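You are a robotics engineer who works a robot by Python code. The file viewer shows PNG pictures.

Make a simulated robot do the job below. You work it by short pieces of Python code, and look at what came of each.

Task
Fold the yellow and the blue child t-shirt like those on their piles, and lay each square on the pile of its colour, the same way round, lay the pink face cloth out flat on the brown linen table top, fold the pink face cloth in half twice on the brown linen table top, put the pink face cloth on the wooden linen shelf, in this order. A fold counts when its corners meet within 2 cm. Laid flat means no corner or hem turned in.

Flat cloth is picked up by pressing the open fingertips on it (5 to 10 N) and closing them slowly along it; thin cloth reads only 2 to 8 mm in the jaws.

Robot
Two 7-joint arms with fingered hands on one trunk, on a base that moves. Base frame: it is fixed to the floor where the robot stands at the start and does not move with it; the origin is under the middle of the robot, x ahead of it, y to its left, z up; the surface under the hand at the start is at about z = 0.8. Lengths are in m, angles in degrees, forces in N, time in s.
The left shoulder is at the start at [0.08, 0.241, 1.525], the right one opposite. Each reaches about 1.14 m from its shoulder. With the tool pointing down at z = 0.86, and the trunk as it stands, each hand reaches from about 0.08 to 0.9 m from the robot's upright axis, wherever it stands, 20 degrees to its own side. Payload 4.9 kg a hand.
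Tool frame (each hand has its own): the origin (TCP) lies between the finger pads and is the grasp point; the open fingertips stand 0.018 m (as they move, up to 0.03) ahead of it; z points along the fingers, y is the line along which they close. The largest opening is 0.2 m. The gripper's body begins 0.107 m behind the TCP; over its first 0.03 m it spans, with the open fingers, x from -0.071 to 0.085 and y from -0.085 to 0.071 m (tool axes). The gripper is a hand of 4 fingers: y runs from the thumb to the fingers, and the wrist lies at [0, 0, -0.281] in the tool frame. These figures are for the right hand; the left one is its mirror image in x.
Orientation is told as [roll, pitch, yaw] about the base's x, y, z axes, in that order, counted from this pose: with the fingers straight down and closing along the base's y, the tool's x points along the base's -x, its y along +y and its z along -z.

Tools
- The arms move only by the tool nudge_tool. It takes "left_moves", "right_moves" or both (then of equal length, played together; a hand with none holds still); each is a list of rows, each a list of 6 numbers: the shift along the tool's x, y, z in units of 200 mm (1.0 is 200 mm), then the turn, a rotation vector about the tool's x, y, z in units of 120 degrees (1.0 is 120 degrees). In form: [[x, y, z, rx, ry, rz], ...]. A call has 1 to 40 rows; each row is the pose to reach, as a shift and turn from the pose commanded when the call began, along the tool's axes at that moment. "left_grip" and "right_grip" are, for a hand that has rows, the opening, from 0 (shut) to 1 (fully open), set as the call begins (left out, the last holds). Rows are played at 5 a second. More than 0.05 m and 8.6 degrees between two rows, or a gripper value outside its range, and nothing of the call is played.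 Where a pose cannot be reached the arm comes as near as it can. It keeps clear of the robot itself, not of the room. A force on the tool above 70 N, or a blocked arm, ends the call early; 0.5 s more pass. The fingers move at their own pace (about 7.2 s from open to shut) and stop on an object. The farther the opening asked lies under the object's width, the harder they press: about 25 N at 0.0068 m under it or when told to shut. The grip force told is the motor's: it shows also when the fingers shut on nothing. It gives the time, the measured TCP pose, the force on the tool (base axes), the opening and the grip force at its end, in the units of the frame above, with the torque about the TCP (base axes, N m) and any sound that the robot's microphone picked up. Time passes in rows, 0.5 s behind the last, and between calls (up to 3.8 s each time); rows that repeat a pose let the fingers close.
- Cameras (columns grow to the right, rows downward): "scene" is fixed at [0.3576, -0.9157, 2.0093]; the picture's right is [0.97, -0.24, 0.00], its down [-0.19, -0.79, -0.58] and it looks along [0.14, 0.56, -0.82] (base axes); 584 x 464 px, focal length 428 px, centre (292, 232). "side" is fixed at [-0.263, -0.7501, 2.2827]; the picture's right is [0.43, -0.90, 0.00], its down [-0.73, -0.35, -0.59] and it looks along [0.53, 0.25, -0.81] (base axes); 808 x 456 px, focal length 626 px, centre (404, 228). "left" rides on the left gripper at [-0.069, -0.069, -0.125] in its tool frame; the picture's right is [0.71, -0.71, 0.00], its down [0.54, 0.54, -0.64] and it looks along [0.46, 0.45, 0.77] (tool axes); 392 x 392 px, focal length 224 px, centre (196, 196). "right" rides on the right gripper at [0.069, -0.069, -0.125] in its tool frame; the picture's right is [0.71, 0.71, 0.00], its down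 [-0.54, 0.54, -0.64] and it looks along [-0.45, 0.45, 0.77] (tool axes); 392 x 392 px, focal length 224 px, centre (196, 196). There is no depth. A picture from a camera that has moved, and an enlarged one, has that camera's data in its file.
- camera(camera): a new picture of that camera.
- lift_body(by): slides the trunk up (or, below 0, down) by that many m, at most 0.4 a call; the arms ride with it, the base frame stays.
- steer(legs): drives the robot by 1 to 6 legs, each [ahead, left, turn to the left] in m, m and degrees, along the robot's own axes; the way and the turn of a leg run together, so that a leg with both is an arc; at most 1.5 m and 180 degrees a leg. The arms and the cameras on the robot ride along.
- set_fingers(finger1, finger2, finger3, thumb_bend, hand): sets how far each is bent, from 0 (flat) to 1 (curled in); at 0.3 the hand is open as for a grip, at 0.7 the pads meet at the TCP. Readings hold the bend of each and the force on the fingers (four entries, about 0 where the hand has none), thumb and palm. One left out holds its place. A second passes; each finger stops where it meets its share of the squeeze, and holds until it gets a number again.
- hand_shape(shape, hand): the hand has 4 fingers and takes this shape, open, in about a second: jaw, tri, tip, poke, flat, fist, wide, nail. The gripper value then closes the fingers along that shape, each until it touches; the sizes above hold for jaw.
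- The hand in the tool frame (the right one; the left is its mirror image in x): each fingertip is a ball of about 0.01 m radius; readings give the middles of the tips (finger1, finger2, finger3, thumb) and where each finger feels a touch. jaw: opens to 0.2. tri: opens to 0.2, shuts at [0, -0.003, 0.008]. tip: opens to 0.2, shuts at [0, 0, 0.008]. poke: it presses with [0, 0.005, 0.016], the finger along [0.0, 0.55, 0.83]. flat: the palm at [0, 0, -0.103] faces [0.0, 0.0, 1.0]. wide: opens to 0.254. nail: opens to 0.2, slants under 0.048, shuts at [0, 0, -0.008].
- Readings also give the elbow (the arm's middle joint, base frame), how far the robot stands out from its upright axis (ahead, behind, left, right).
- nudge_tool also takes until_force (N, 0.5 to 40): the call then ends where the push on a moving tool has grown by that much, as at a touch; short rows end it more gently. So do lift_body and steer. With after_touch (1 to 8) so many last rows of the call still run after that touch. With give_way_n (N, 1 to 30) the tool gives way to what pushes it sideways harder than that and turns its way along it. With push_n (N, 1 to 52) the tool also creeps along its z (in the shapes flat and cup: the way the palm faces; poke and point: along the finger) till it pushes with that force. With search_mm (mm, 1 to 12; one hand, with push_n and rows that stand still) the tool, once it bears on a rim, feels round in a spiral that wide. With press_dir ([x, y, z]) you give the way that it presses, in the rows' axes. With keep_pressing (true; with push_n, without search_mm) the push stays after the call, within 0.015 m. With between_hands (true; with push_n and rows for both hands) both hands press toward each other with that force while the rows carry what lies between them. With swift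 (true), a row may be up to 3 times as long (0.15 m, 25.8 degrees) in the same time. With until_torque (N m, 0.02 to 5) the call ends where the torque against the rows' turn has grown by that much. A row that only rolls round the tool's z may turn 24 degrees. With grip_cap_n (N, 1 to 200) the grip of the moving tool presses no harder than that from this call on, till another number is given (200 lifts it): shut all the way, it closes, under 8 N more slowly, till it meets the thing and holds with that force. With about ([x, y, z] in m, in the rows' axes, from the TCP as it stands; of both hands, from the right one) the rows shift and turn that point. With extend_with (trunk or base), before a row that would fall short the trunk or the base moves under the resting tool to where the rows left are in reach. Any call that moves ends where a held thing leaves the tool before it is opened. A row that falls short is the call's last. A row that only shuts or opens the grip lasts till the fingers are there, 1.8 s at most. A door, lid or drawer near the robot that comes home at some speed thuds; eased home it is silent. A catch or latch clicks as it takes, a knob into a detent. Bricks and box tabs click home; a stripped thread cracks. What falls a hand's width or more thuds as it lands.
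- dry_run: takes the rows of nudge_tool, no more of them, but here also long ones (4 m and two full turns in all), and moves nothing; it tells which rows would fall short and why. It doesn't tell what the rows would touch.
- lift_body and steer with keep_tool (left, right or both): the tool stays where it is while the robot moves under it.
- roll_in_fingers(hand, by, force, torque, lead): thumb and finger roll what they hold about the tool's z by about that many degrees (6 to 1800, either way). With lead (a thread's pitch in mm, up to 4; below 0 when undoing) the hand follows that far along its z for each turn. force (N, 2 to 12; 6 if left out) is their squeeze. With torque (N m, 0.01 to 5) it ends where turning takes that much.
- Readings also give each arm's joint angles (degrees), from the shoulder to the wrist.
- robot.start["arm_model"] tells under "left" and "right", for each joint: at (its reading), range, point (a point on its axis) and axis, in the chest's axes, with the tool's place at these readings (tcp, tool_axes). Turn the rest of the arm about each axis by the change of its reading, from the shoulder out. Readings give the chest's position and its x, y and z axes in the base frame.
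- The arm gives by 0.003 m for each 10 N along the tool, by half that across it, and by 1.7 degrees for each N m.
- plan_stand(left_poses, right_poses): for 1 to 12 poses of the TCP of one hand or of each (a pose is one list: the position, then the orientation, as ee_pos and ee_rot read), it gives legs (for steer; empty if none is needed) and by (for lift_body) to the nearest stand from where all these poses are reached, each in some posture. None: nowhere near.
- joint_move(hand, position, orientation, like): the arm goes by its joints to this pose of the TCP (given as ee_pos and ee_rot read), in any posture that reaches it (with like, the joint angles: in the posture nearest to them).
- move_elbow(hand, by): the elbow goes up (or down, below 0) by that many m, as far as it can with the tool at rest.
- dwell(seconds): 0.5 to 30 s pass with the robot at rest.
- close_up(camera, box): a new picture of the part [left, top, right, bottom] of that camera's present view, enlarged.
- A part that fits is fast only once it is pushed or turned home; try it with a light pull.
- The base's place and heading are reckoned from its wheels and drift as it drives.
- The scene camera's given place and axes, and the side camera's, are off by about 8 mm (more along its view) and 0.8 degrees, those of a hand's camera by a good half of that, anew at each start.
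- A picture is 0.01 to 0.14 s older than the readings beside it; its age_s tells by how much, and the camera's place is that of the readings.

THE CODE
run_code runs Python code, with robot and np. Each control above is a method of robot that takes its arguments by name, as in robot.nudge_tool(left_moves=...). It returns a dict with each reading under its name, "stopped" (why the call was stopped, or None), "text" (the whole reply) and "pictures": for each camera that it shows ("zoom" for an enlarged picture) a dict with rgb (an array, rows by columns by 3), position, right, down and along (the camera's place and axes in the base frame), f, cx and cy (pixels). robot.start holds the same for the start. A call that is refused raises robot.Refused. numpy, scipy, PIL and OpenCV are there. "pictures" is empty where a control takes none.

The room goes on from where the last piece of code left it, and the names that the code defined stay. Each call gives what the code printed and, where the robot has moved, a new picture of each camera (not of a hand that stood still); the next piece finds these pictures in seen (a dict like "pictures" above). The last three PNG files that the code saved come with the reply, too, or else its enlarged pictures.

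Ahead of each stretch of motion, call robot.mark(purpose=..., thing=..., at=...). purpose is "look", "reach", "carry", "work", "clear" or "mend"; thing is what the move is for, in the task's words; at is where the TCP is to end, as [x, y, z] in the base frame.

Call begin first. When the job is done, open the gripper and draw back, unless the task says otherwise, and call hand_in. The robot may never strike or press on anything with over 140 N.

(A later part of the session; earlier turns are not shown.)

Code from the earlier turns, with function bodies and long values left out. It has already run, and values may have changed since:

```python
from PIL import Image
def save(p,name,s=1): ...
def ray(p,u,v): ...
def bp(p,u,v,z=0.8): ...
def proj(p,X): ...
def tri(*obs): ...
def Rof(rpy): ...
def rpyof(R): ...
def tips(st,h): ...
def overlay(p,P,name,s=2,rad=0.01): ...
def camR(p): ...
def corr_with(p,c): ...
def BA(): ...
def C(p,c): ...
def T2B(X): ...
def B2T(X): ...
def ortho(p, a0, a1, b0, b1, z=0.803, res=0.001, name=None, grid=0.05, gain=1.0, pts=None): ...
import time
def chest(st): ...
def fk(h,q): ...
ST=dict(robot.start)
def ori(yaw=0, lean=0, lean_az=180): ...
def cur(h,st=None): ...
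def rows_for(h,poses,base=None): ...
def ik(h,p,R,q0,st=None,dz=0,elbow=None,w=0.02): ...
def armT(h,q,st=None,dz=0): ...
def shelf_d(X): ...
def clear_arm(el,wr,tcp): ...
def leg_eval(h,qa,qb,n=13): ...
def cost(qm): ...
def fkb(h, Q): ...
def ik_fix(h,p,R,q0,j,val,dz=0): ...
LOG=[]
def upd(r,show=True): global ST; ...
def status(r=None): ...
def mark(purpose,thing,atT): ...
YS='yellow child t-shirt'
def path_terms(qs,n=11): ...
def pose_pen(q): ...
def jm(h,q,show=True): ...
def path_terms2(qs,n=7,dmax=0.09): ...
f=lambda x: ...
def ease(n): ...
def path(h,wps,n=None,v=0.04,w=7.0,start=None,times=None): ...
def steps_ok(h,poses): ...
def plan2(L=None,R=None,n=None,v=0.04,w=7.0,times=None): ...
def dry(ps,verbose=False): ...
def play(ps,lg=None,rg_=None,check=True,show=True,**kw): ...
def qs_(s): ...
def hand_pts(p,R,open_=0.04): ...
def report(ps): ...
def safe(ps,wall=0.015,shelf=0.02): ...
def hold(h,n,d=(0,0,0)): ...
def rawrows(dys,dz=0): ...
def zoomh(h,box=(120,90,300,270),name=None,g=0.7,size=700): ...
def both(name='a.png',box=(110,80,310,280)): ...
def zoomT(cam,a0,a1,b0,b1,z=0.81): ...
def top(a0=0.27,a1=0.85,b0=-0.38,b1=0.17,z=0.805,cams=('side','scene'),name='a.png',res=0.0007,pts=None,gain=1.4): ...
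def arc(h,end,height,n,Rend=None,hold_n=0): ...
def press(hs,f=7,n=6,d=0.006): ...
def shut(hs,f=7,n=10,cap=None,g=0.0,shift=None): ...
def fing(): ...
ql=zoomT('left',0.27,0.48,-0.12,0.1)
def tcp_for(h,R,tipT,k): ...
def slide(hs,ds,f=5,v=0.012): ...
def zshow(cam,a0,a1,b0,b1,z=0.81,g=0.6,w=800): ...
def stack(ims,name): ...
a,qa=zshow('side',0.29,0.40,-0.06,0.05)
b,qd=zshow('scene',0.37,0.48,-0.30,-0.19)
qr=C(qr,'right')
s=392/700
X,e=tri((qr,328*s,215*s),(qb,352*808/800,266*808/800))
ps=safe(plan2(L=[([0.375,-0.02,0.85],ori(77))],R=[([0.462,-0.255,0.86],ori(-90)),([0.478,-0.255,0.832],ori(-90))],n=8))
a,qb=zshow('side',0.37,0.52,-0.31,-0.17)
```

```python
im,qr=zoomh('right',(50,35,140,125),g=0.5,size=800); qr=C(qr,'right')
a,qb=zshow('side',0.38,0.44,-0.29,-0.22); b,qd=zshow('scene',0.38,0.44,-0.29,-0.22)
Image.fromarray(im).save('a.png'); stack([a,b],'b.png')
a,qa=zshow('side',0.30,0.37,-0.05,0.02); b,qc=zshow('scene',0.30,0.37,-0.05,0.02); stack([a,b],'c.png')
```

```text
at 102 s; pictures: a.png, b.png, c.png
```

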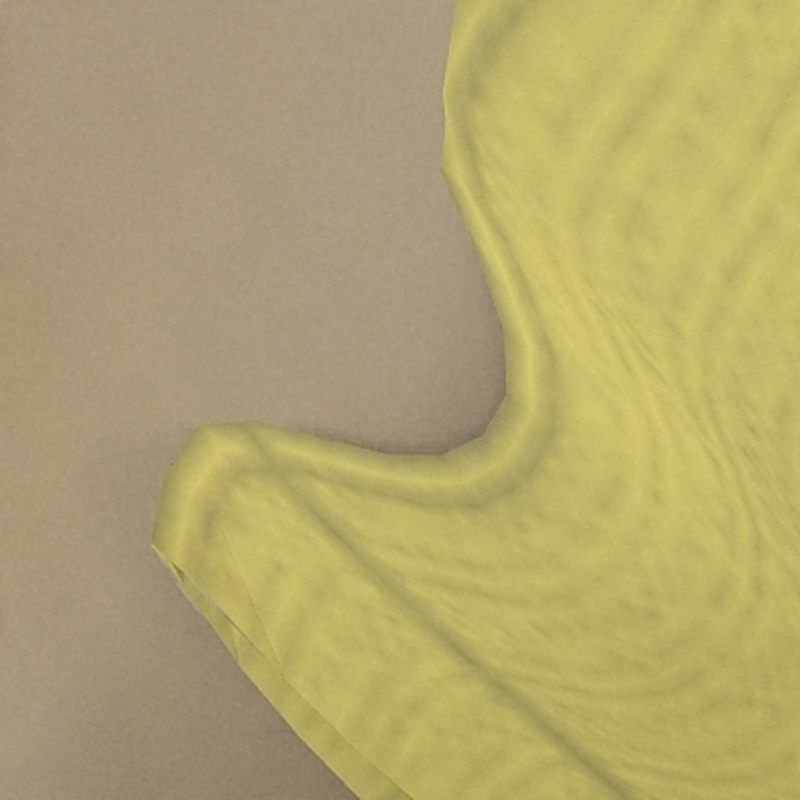

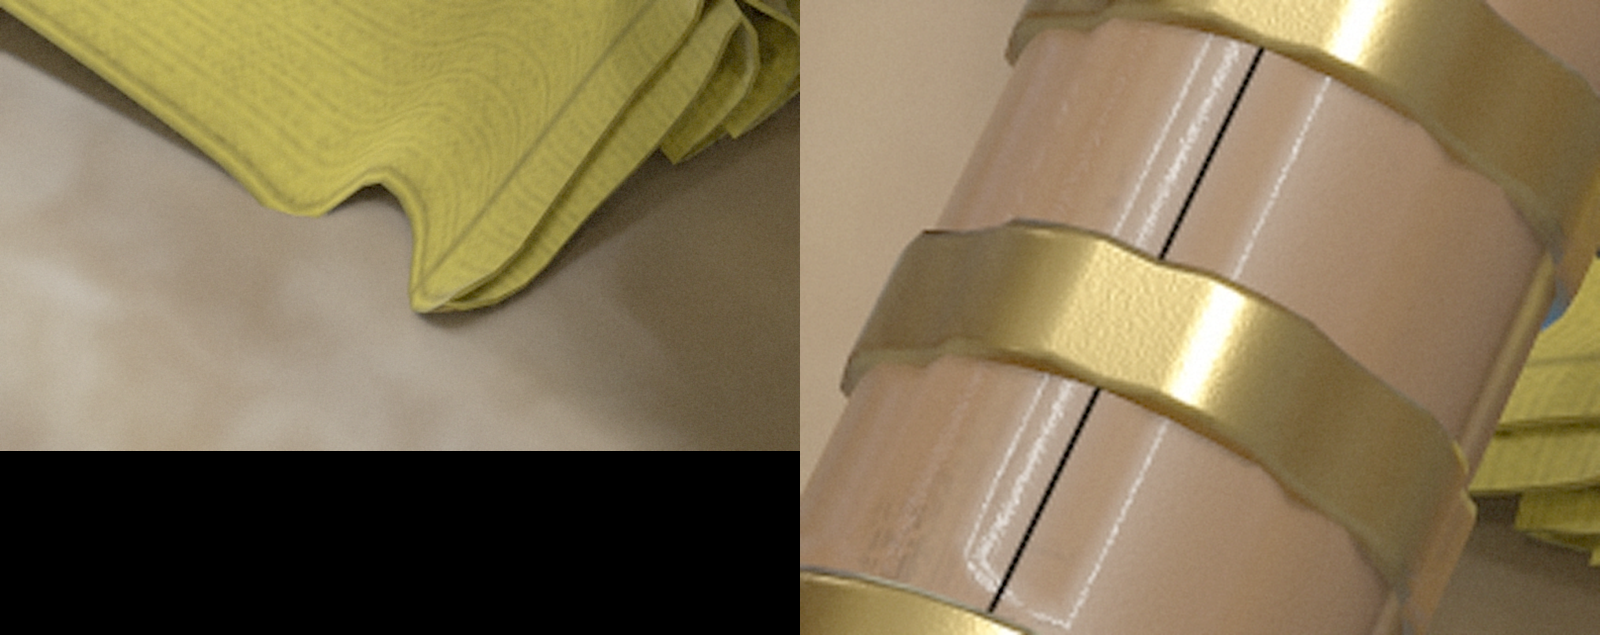

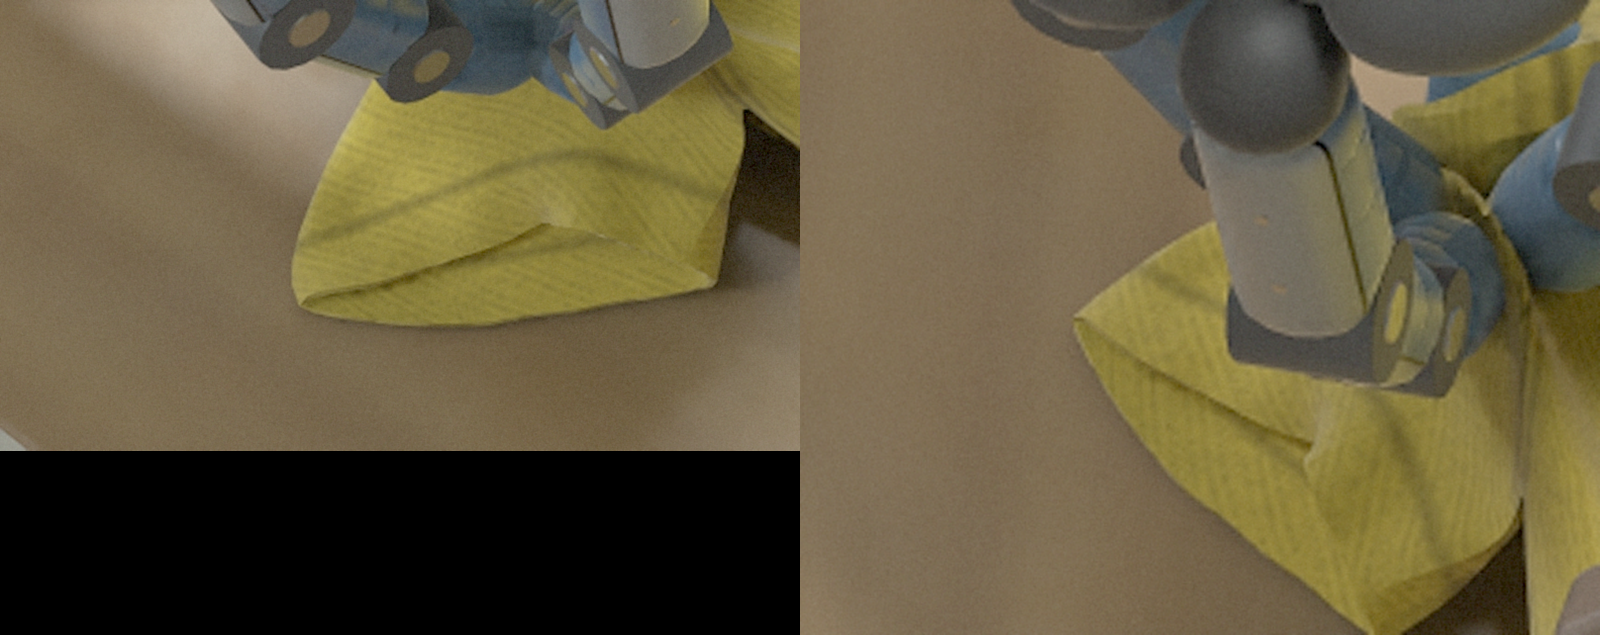

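```python
mark('mend',YS,[0.335,-0.012,0.92])
ps=safe(plan2(L=[([0.34,-0.012,0.89],ori(77))],R=[([0.43,-0.255,0.86],ori(-90))],n=8))
r=play(ps)
for i in range(8):
    r=upd(robot.nudge_tool(left_moves=[[0,0,-0.003/0.2,0,0,0],[0,0,-0.006/0.2,0,0,0]],grip_cap_n=14),False)
    F_=B2T(ST['left_wrist_force']); print(cur('left')[0].round(4),F_.round(1),ST['left_gripper_width'],ST['left_finger_force'],r['stopped'])
    if r['stopped'] or np.linalg.norm(F_)>30 or (i>3 and np.linalg.norm(F_)<4): break
a,qa=zshow('side',0.29,0.40,-0.06,0.05,z=0.83); stack([a,zoomh('left',(110,80,290,260))[0]],'a.png'); fing()
```

```text
left 8 rows; wall gap 0.398 shelf gap 0.262 zmin 0.838
right 8 rows; wall gap 0.305 shelf gap 0.149 zmin 0.816
t 104.2 stopped None {}
  left [ 0.3406 -0.0129  0.8892] z [-0. -0. -1.] y [-0.97  0.22  0.  ] F [ 2.5 -5.2 -3.5] w 0.0079 gf 7.2 q [  43   76 -106  138 -111   90   84] el [0.35 0.4  1.19]
  right [ 0.4332 -0.2558  0.8598] z [ 0.01  0.   -1.  ] y [ 1.   -0.01  0.01] F [-1.1  0.5  0.3] w 0.0 gf 7.0 q [  53   68 -102  126   65  -94   75] el [ 0.28 -0.64  1.13]
[ 0.3403 -0.0135  0.8949] [ 1.3 -4.8 -3.4] 0.0072 14.5 None
[ 0.3408 -0.0136  0.9001] [ 0.4 -7.2 -6.2] 0.0072 14.3 None
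[ 0.3399 -0.0135  0.9056] [ 0.8 -6.5 -8.8] 0.0072 13.7 None
[ 0.3399 -0.0136  0.9102] [ -0.6  -7.5 -11.7] 0.0072 14.3 None
[ 0.3401 -0.0137  0.9152] [ -0.3  -8.8 -16.4] 0.0071 14.1 None
[ 0.3392 -0.0126  0.9203] [ -0.7  -6.3 -16.9] 0.007 13.5 None
[ 0.3394 -0.0118  0.9267] [ -0.9  -5.3 -17.9] 0.0067 13.9 None
[ 0.3388 -0.0123  0.9317] [ -1.  -4. -19.] 0.0066 14.0 None
  left ff [0.1, 0.1, 0.0, 0.0, 0.0, 0.1] tips [[-15, 1, 9], [2, 9, 8], [11, -1, 7], [0, -11, 7]]
  right ff [0.0, 0.0, 0.0, 0.0, 0.0, 0.1] tips [[116, 0, 7], [1, 5, 9], [-116, 0, 6], [1, -13, 9]]
at 110 s; pictures: scene, right, left, side, a.png
```

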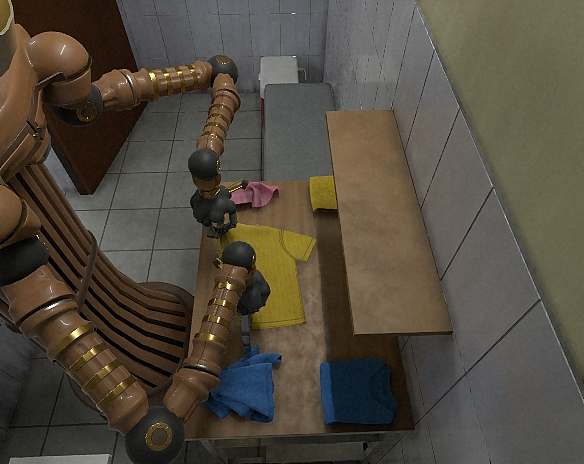

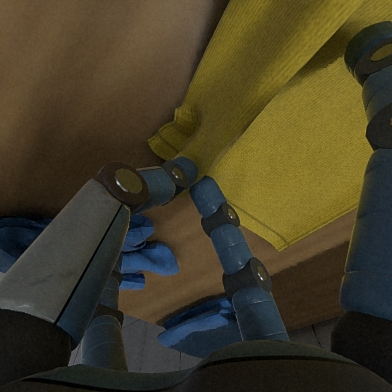

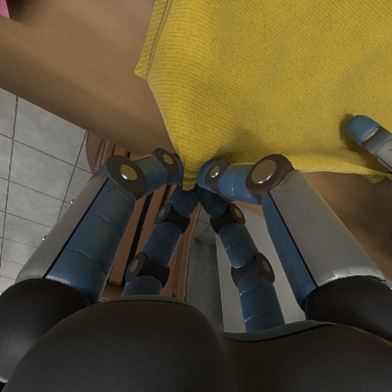

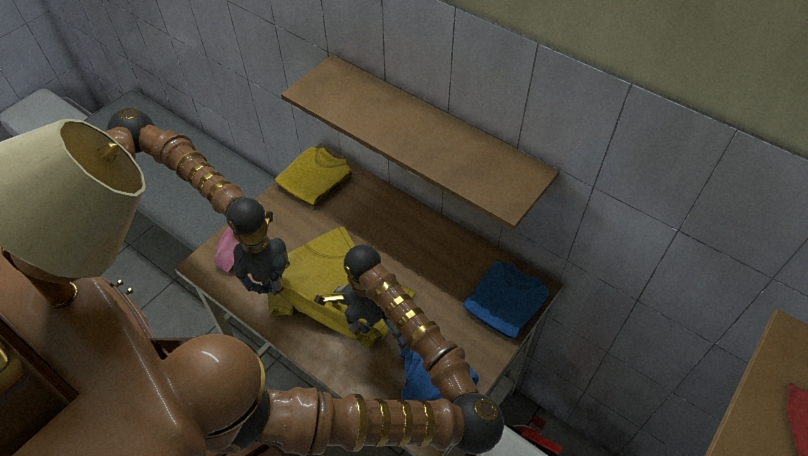

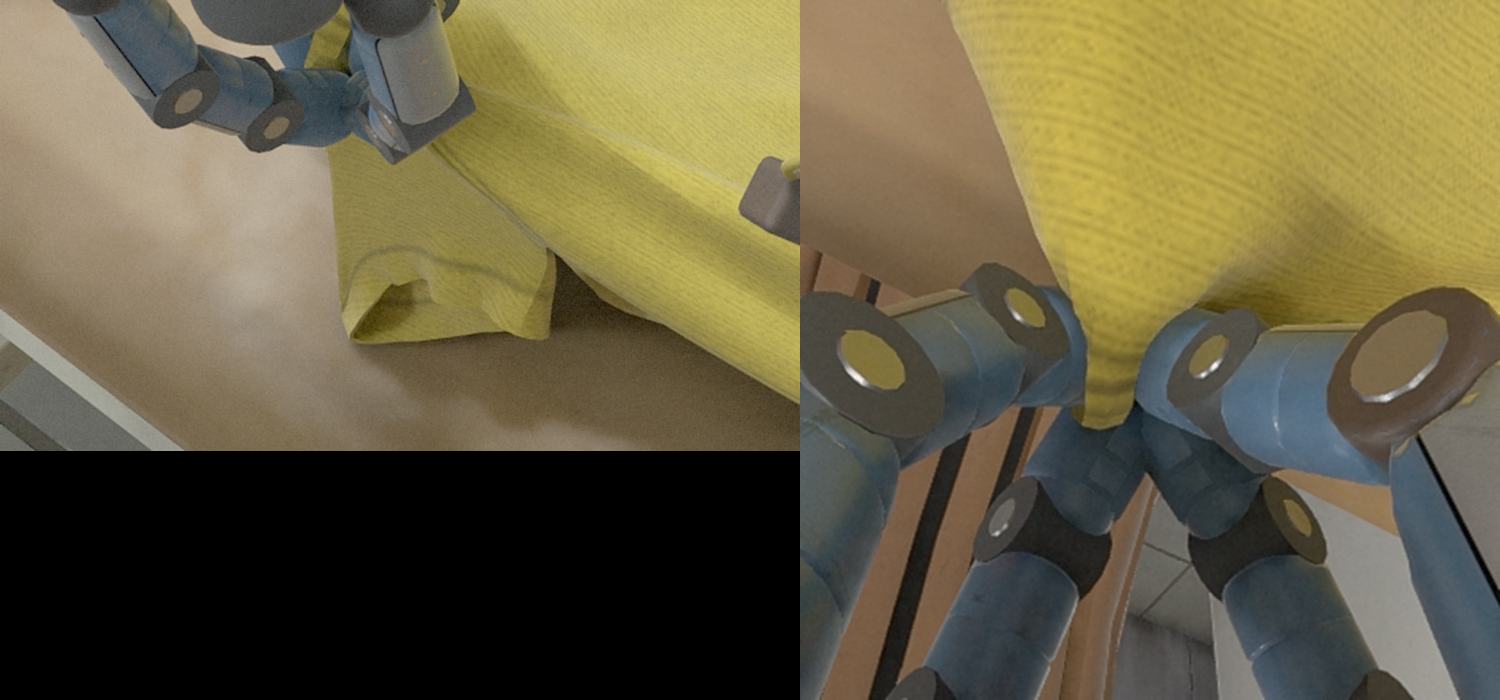

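```python
mark('mend',YS,[0.405,0.04,0.83])
ps=safe(plan2(L=[([0.365,0.0,0.885],ori(77)),([0.405,0.025,0.835],ori(77))],R=[([0.445,-0.255,0.85],ori(-90)),([0.465,-0.25,0.835],ori(-90))],n=12))
r=play(ps,grip_cap_n=7)
mark('clear',YS,[0.42,0.15,1.0])
r=play({h:hold(h,5) for h in('left','right')},lg=0.3,rg_=0.3,check=False)
ps=safe(plan2(L=[([0.405,0.035,0.89],ori(77)),([0.40,0.17,1.02],ori(77))],R=[([0.465,-0.25,0.89],ori(-90)),([0.42,-0.40,1.02],ori(-90))]))
r=play(ps)
r=upd(robot.dwell(seconds=3))
qs=top(a0=0.25,a1=0.8)
```

```text
left 12 rows; wall gap 0.366 shelf gap 0.234 zmin 0.817
right 12 rows; wall gap 0.333 shelf gap 0.176 zmin 0.817
t 113.3 stopped None {}
  left [0.4059 0.0238 0.8416] z [ 0.  0. -1.] y [-0.97  0.23 -0.  ] F [-1.7 -7.8 -1.9] w 0.0058 gf 7.1 q [  47   76 -109  128 -113   84   72] el [0.32 0.43 1.18]
  right [ 0.4647 -0.2497  0.835 ] z [ 0.01  0.   -1.  ] y [1.   0.   0.01] F [-2.   0.3  2.1] w 0.0 gf 6.8 q [  50   68 -102  120   64  -91   72] el [ 0.3  -0.63  1.13]
t 115.6 stopped None {}
  left [0.406  0.0245 0.8416] z [ 0.  0. -1.] y [-0.97  0.23  0.  ] F [-0.9  0.1 -1.6] w 0.0606 gf 0.1 q [  47   76 -109  128 -113   84   71] el [0.32 0.43 1.18]
  right [ 0.465  -0.2498  0.8352] z [ 0.01 -0.   -1.  ] y [1.   0.   0.01] F [-1.2 -1.3  2. ] w 0.0599 gf 0.1 q [  50   68 -102  120   64  -91   72] el [ 0.3  -0.63  1.13]
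left 8 rows; wall gap 0.365 shelf gap 0.179 zmin 0.844
right 8 rows; wall gap 0.333 shelf gap 0.167 zmin 0.840
t 117.7 stopped None {}
  left [0.3997 0.1714 1.0206] z [ 0.  0. -1.] y [-0.97  0.23 -0.  ] F [-0.9 -1.2  0.3] w 0.0607 gf 0.0 q [ 68  90 -90 137 -91  90  56] el [0.21 0.54 1.3 ]
  right [ 0.4195 -0.3994  1.0201] z [ 0.  0. -1.] y [1. 0. 0.] F [-1.4  0.5 -1.4] w 0.06 gf 0.1 q [ 70  82 -86 133  87 -98  63] el [ 0.19 -0.74  1.24]
t 120.7 stopped None {}
  left [0.4002 0.1715 1.0207] z [ 0.    0.01 -1.  ] y [-0.97  0.23 -0.  ] F [-1.1  1.1 -1. ] w 0.0607 gf 0.0 q [ 68  90 -90 137 -91  90  56] el [0.21 0.54 1.3 ]
  right [ 0.4197 -0.3991  1.0203] z [ 0. -0. -1.] y [1. 0. 0.] F [-2.3  0.6 -1.4] w 0.06 gf 0.0 q [ 70  82 -86 133  87 -98  63] el [ 0.19 -0.74  1.25]
at 121 s; pictures: scene, right, left, side, a.png
```

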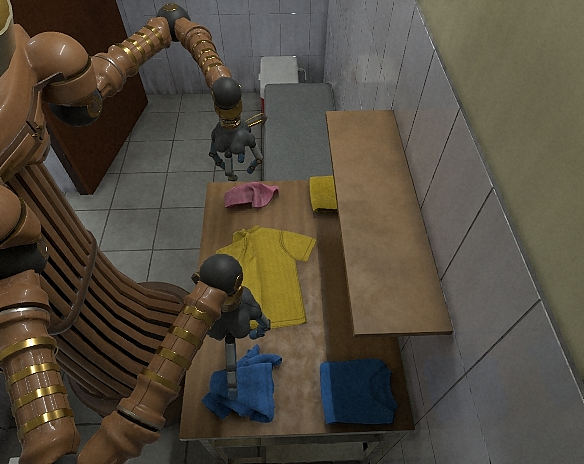

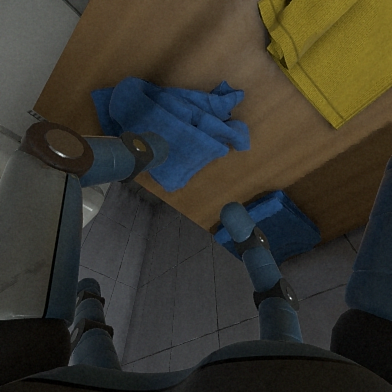

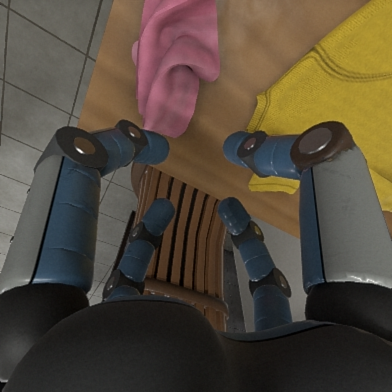

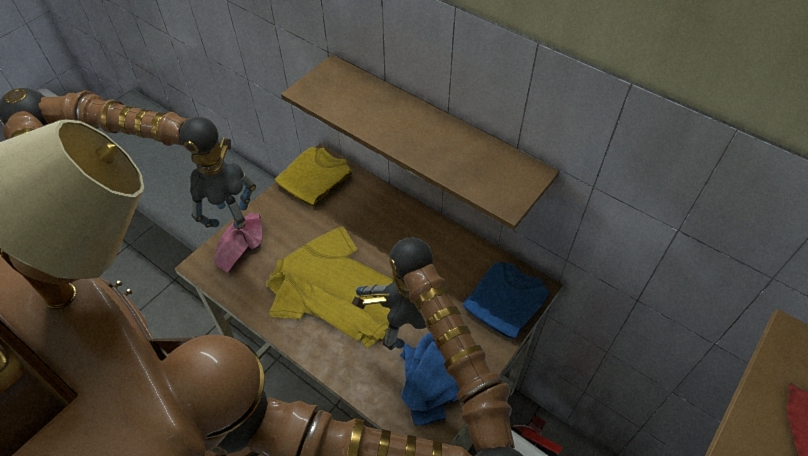

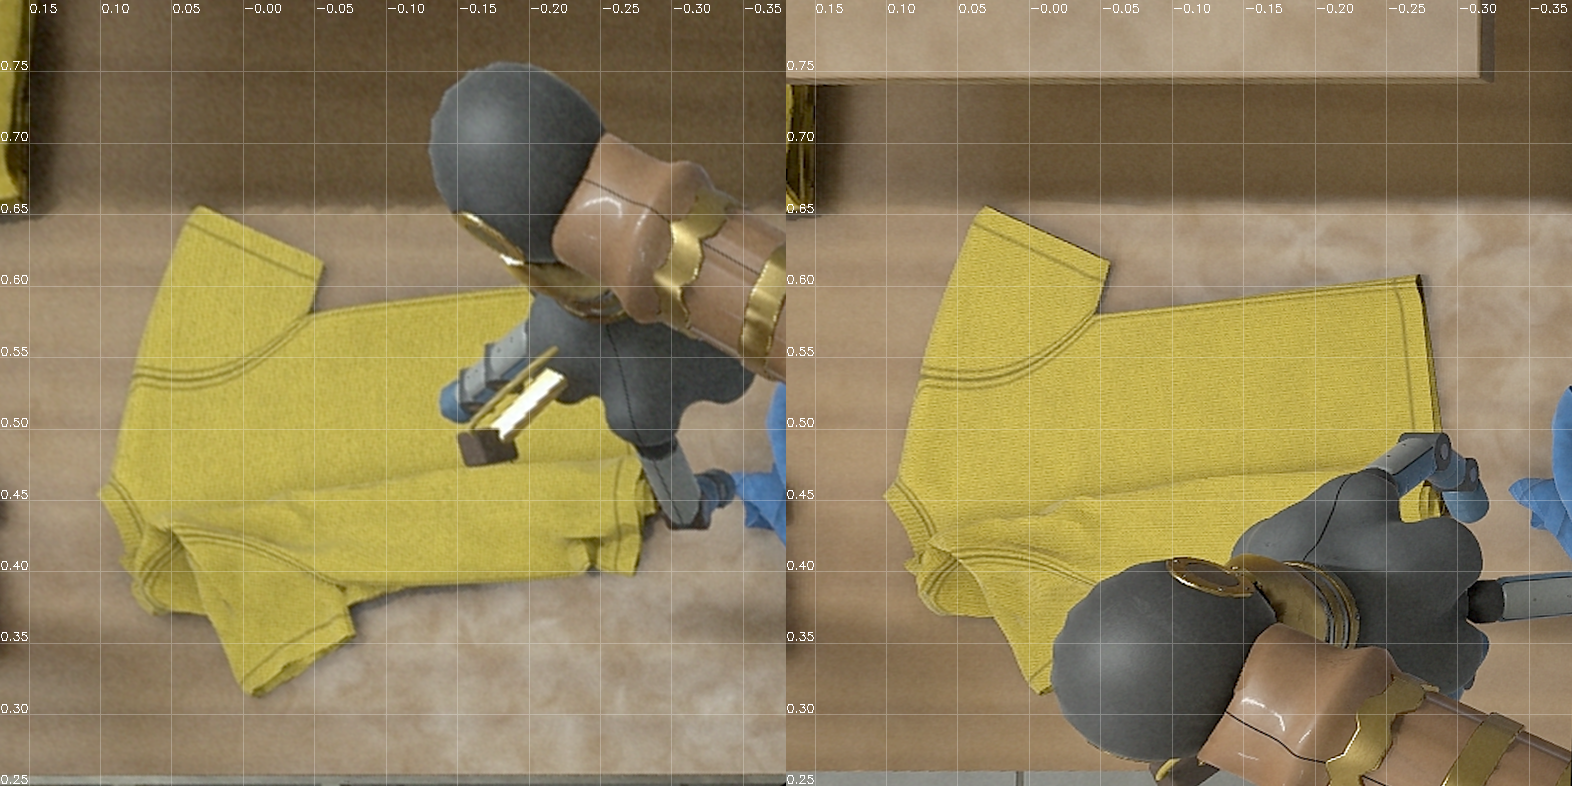

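```python
mark('mend',YS,[0.666,-0.018,0.82])
ps=safe(plan2(L=[([0.50,0.03,0.90],ori(50)),([0.515,0.0,0.828],ori(45))],R=[([0.53,-0.24,0.90],ori(-55)),([0.545,-0.21,0.828],ori(-45))]))
r=play(ps,lg=0.2,rg_=0.2)
r=press(['left','right'],f=6)
def slide2(ds,f=5,v=0.012,n=None):
    n=n or int(np.ceil(max(np.linalg.norm(d) for d in ds.values())/v))+2; a={}
    for h,d in ds.items():
        R=cur(h)[1]; a[h+'_moves']=[[float(x) for x in np.r_[R.T@np.array(d,float)*s/0.2,0,0,0]] for s in ease(n)]
    return upd(robot.nudge_tool(**a,push_n=f))
r=slide2({'left':[0.118,-0.016,0],'right':[0.09,-0.021,0]},f=6)
qs=top(a0=0.25,a1=0.85)
```

```text
left 10 rows; wall gap 0.238 shelf gap 0.126 zmin 0.810
right 10 rows; wall gap 0.218 shelf gap 0.097 zmin 0.810
t 123.2 stopped None {}
  left [ 0.5151 -0.0007  0.8279] z [ 0.  0. -1.] y [-0.71  0.71  0.  ] F [ 0.3 -0.9  0.5] w 0.0406 gf 0.1 q [  38   78 -106  110 -108   79   30] el [0.37 0.38 1.2 ]
  right [ 0.5459 -0.2105  0.8284] z [ 0. -0. -1.] y [0.71 0.7  0.  ] F [-1.3  0.4 -1.2] w 0.0406 gf 0.0 q [  39   74 -101  106   70  -84   25] el [ 0.36 -0.58  1.17]
t 124.9 stopped None {}
  left [ 0.5154 -0.0005  0.8207] z [ 0. -0. -1.] y [-0.71  0.71 -0.  ] F [-0.4 -1.6  5.6] w 0.0391 gf 0.0 q [  38   77 -107  110 -108   79   30] el [0.37 0.38 1.2 ]
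  right [ 0.5463 -0.2105  0.8204] z [ 0.01  0.   -1.  ] y [0.71 0.7  0.01] F [-1.1 -0.4  7.3] w 0.0388 gf 0.1 q [  39   73 -102  105   70  -83   24] el [ 0.36 -0.58  1.16]
t 127.8 stopped None {}
  left [ 0.6328 -0.0168  0.8206] z [ 0.  0. -1.] y [-0.71  0.71  0.  ] F [-2.9 -0.2  3.6] w 0.0403 gf 0.1 q [  29   78 -102   88 -102   77   17] el [0.4  0.32 1.2 ]
  right [ 0.6357 -0.2312  0.8205] z [ 0.  0. -1.] y [0.71 0.7  0.  ] F [-2.1 -0.6  5.8] w 0.0406 gf 0.1 q [ 35  73 -98  90  72 -82  12] el [ 0.37 -0.55  1.17]
at 128 s; pictures: scene, right, left, side, a.png
```

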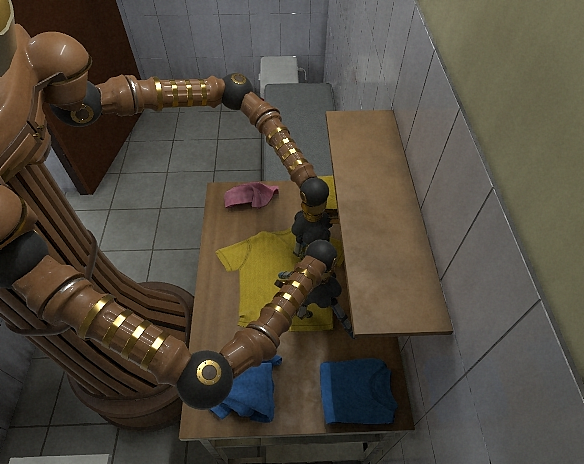

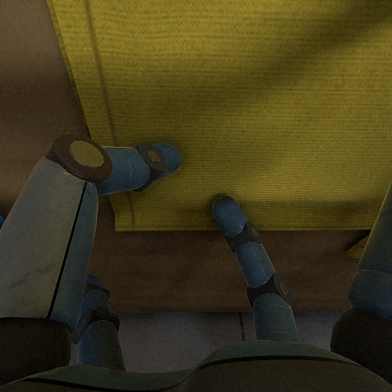

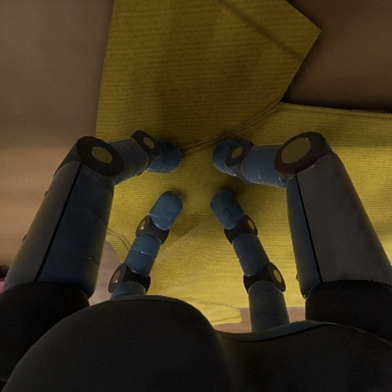

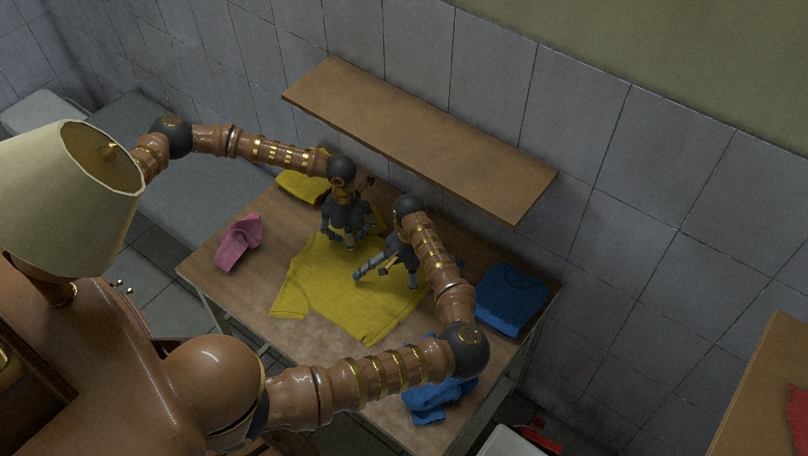

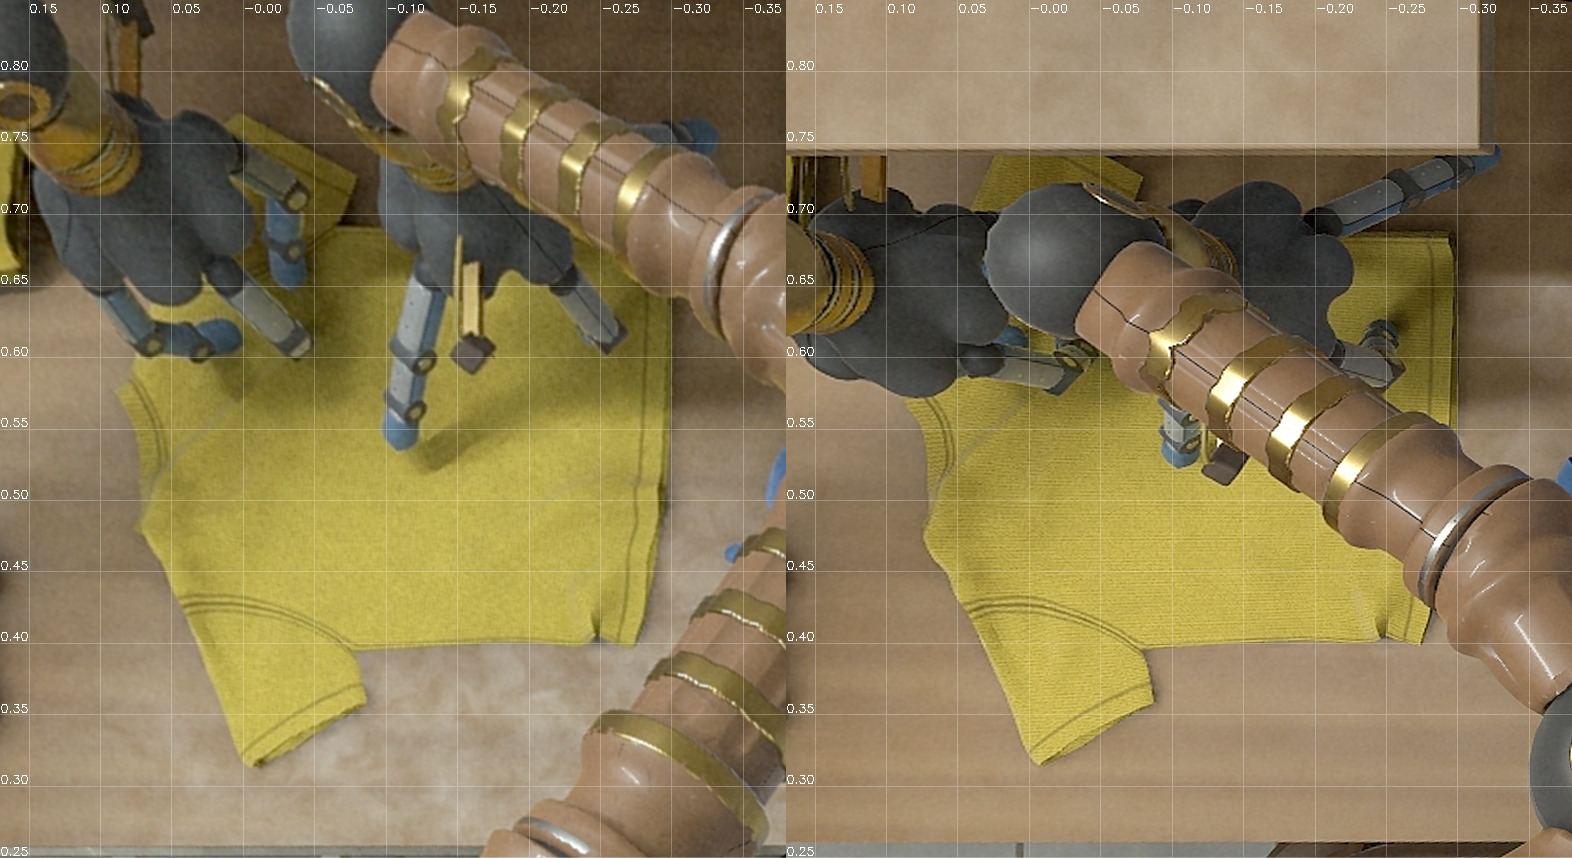

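```python
r=slide2({'left':[0.028,0.005,0],'right':[0.026,0.0,0]},f=6,n=6)
qs=top(a0=0.25,a1=0.85)
```

```text
t 129.5 stopped None {}
  left [ 0.6602 -0.0126  0.8205] z [-0. -0. -1.] y [-0.71  0.71  0.  ] F [-3.8 -2.5  5.1] w 0.0398 gf 0.1 q [  28   78 -102   83 -101   77   13] el [0.41 0.3  1.2 ]
  right [ 0.6611 -0.2316  0.8202] z [ 0.  0. -1.] y [0.71 0.7  0.  ] F [-4.2  1.6  4.2] w 0.0404 gf 0.1 q [ 33  73 -96  84  73 -82   9] el [ 0.38 -0.54  1.17]
at 130 s; pictures: scene, right, left, side, a.png
```

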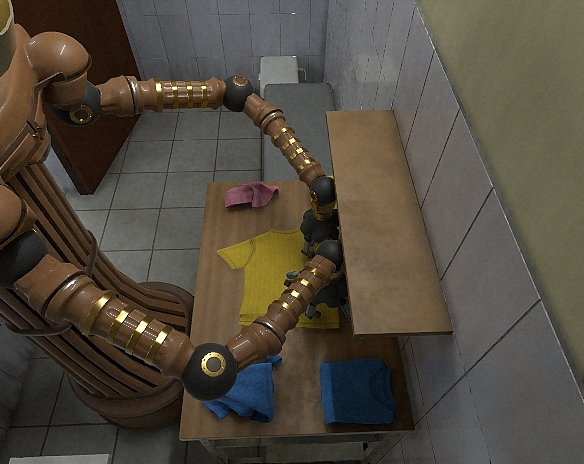

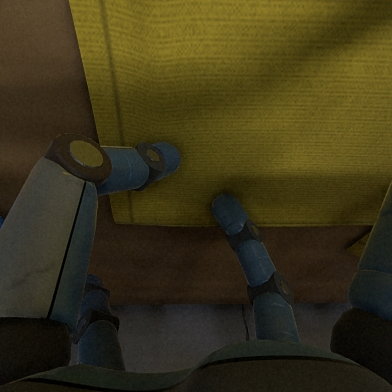

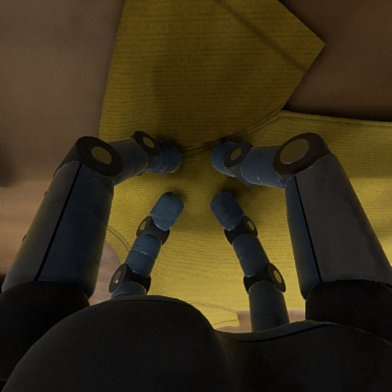

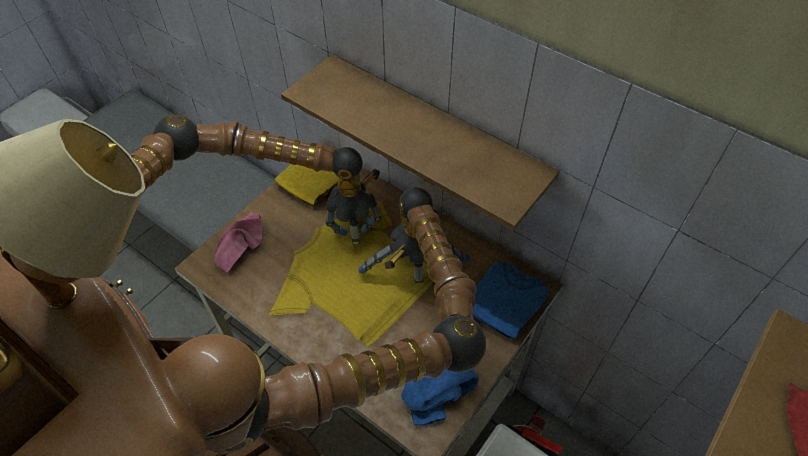

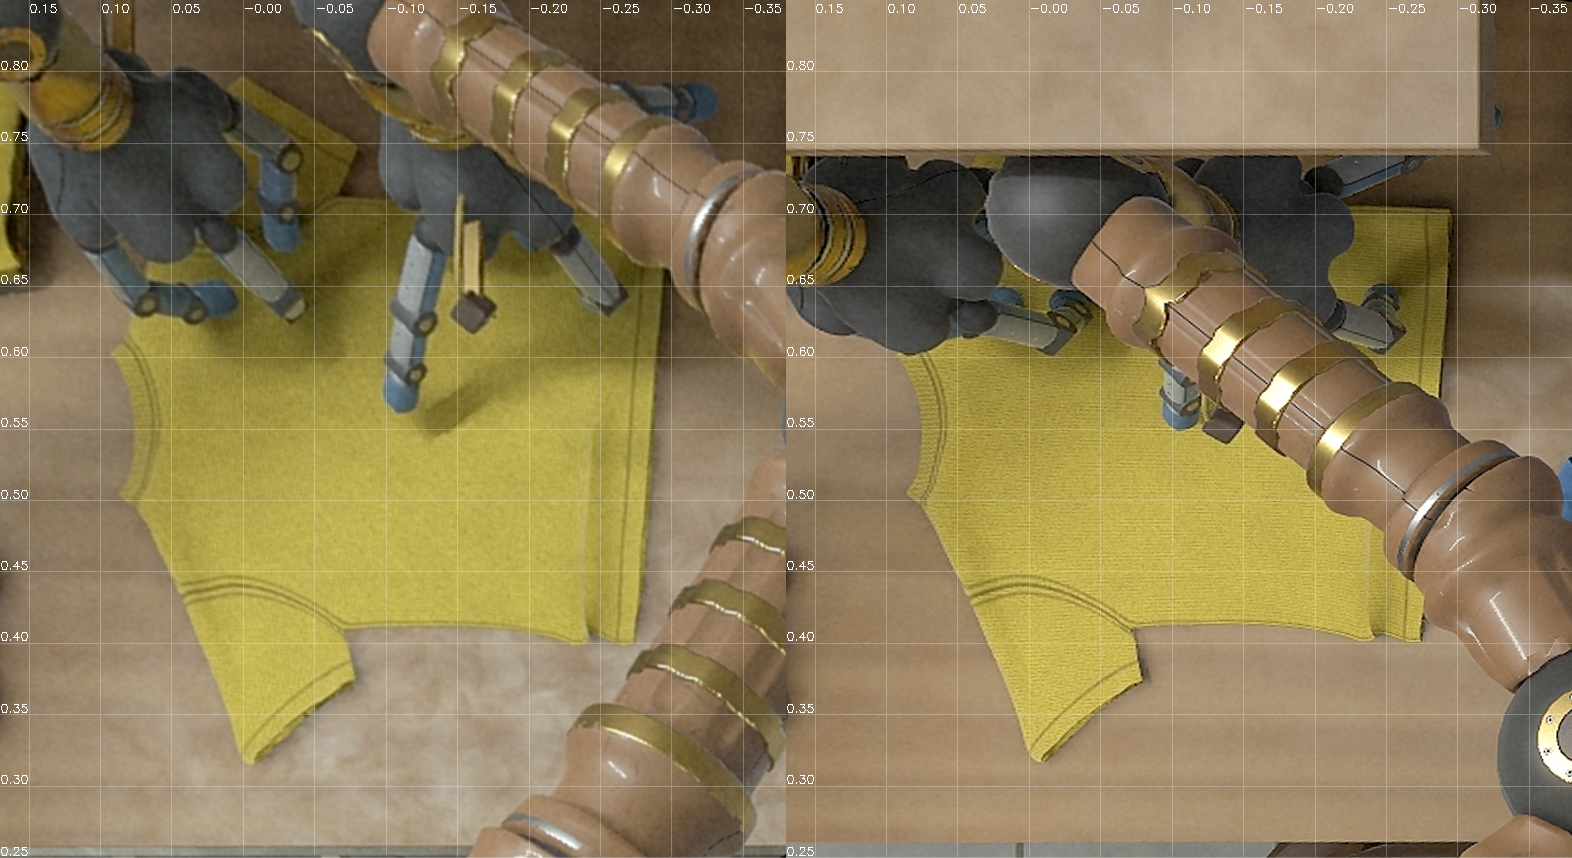

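```python
mark('mend',YS,[0.402,-0.248,0.82])
t0=time.time()
r=slide2({'left':[-0.012,0.0,0],'right':[-0.012,0.0,0]},f=5,n=3)
print('wall',time.time()-t0)
ps=safe(plan2(L=[([0.64,-0.01,0.85],ori(45)),([0.50,0.04,0.93],ori(70)),([0.40,0.10,0.93],ori(90))],R=[([0.64,-0.232,0.85],ori(-45)),([0.45,-0.245,0.88],ori(-8)),([0.403,-0.248,0.845],ori(0))]))
r=play(ps,rg_=0.07)
qr=zoomT('right',0.36,0.46,-0.30,-0.20); ql=zoomT('left',0.29,0.39,-0.05,0.05)
stack([ortho(qr,0.35,0.47,-0.31,-0.19,z=0.803,res=0.00017,gain=1.8,grid=0.01),ortho(ql,0.28,0.40,-0.06,0.06,z=0.803,res=0.00017,gain=1.3,grid=0.01)],'a.png'); fing()
```

```text
t 130.6 stopped None {}
  left [ 0.6496 -0.0123  0.8207] z [ 0. -0. -1.] y [-0.71  0.71 -0.  ] F [ 1.1 -1.   5.2] w 0.0398 gf 0.0 q [  28   78 -102   85 -102   77   15] el [0.4  0.31 1.2 ]
  right [ 0.6512 -0.2313  0.8207] z [ 0.01  0.   -1.  ] y [0.71 0.7  0.01] F [0.9 0.9 5.9] w 0.041 gf 0.0 q [ 34  73 -96  87  72 -82  11] el [ 0.38 -0.54  1.17]
wall 6.656222105026245
left 10 rows; wall gap 0.109 shelf gap 0.014 zmin 0.823
Traceback (most recent call last):
  File "code72", line 5, in <module>
    ps=safe(plan2(L=[([0.64,-0.01,0.85],ori(45)),([0.50,0.04,0.93],ori(70)),([0.40,0.10,0.93],ori(90))],R=[([0.64,-0.232,0.85],ori(-45)),([0.45,-0.245,0.88],ori(-8)),([0.403,-0.248,0.845],ori(0))]))
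  File "code45", line 6, in safe
    assert w>wall and s>shelf
           ^^^^^^^^^^^^^^^^^^
AssertionError
at 131 s; pictures: scene, right, left, side
```

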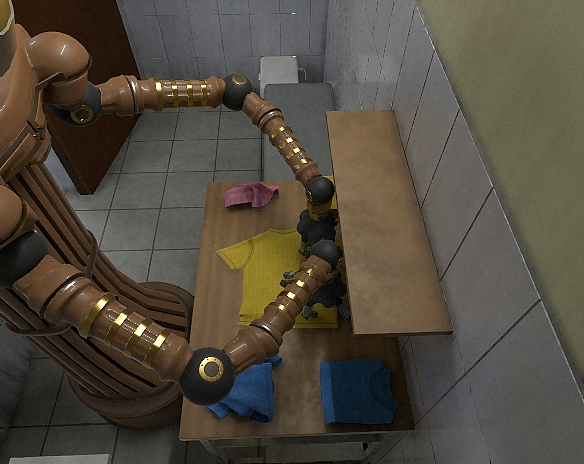

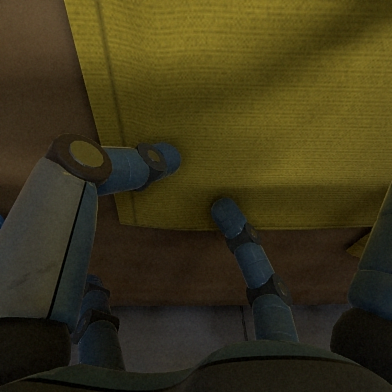

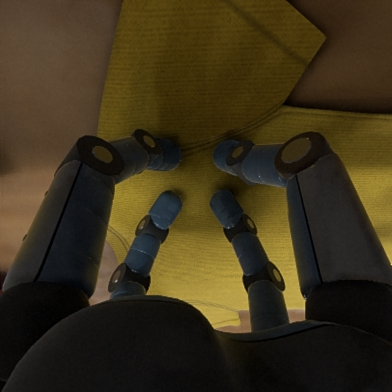

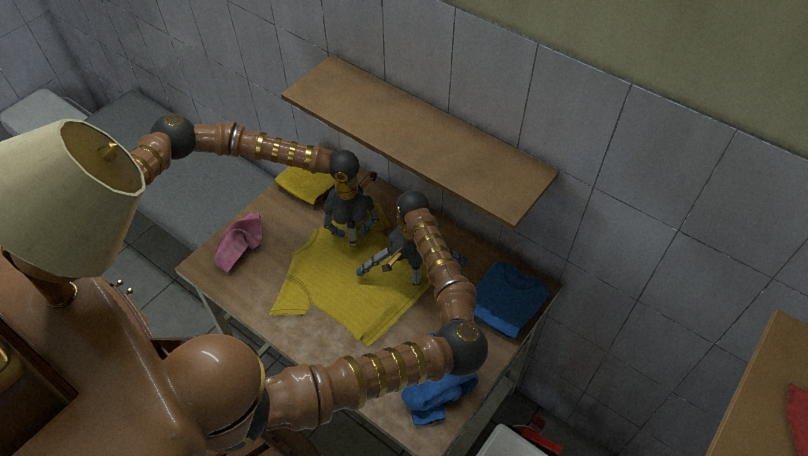

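```python
ps=safe(plan2(L=[([0.64,-0.01,0.838],ori(45)),([0.56,0.02,0.86],ori(60)),([0.40,0.10,0.93],ori(90))],R=[([0.64,-0.232,0.838],ori(-45)),([0.47,-0.245,0.87],ori(-8)),([0.403,-0.248,0.85],ori(0))]))
r=play(ps,rg_=0.07)
qr=zoomT('right',0.36,0.46,-0.30,-0.20); ql=zoomT('left',0.29,0.39,-0.05,0.05)
stack([ortho(qr,0.35,0.47,-0.31,-0.19,z=0.803,res=0.00017,gain=1.8,grid=0.01),ortho(ql,0.28,0.40,-0.06,0.06,z=0.803,res=0.00017,gain=1.3,grid=0.01)],'a.png'); fing()
```

```text
left 10 rows; wall gap 0.112 shelf gap 0.026 zmin 0.820
right 10 rows; wall gap 0.122 shelf gap 0.026 zmin 0.819
t 133.1 stopped None {}
  left [0.4004 0.1009 0.9293] z [-0. -0. -1.] y [-1.  0.  0.] F [-0.9  0.1 -1.6] w 0.0408 gf 0.1 q [  58   83 -101  135 -103   87   78] el [0.27 0.5  1.24]
  right [ 0.4022 -0.2481  0.8508] z [-0.01 -0.   -1.  ] y [-0.  1. -0.] F [-0.4 -1.1 -0.8] w 0.0133 gf 0.0 q [  50   76 -109  129   68  -85   -8] el [ 0.31 -0.65  1.19]
  left ff [0.0, 0.0, 0.0, 0.0, 0.0, 0.0] tips [[-30, 0, 8], [0, 30, 8], [29, 0, 8], [0, -30, 7]]
  right ff [0.0, 0.0, 0.0, 0.1, 0.0, 0.1] tips [[146, 0, -13], [0, 17, 8], [-146, 0, -13], [0, -17, 7]]
at 133 s; pictures: scene, right, left, side, a.png
```

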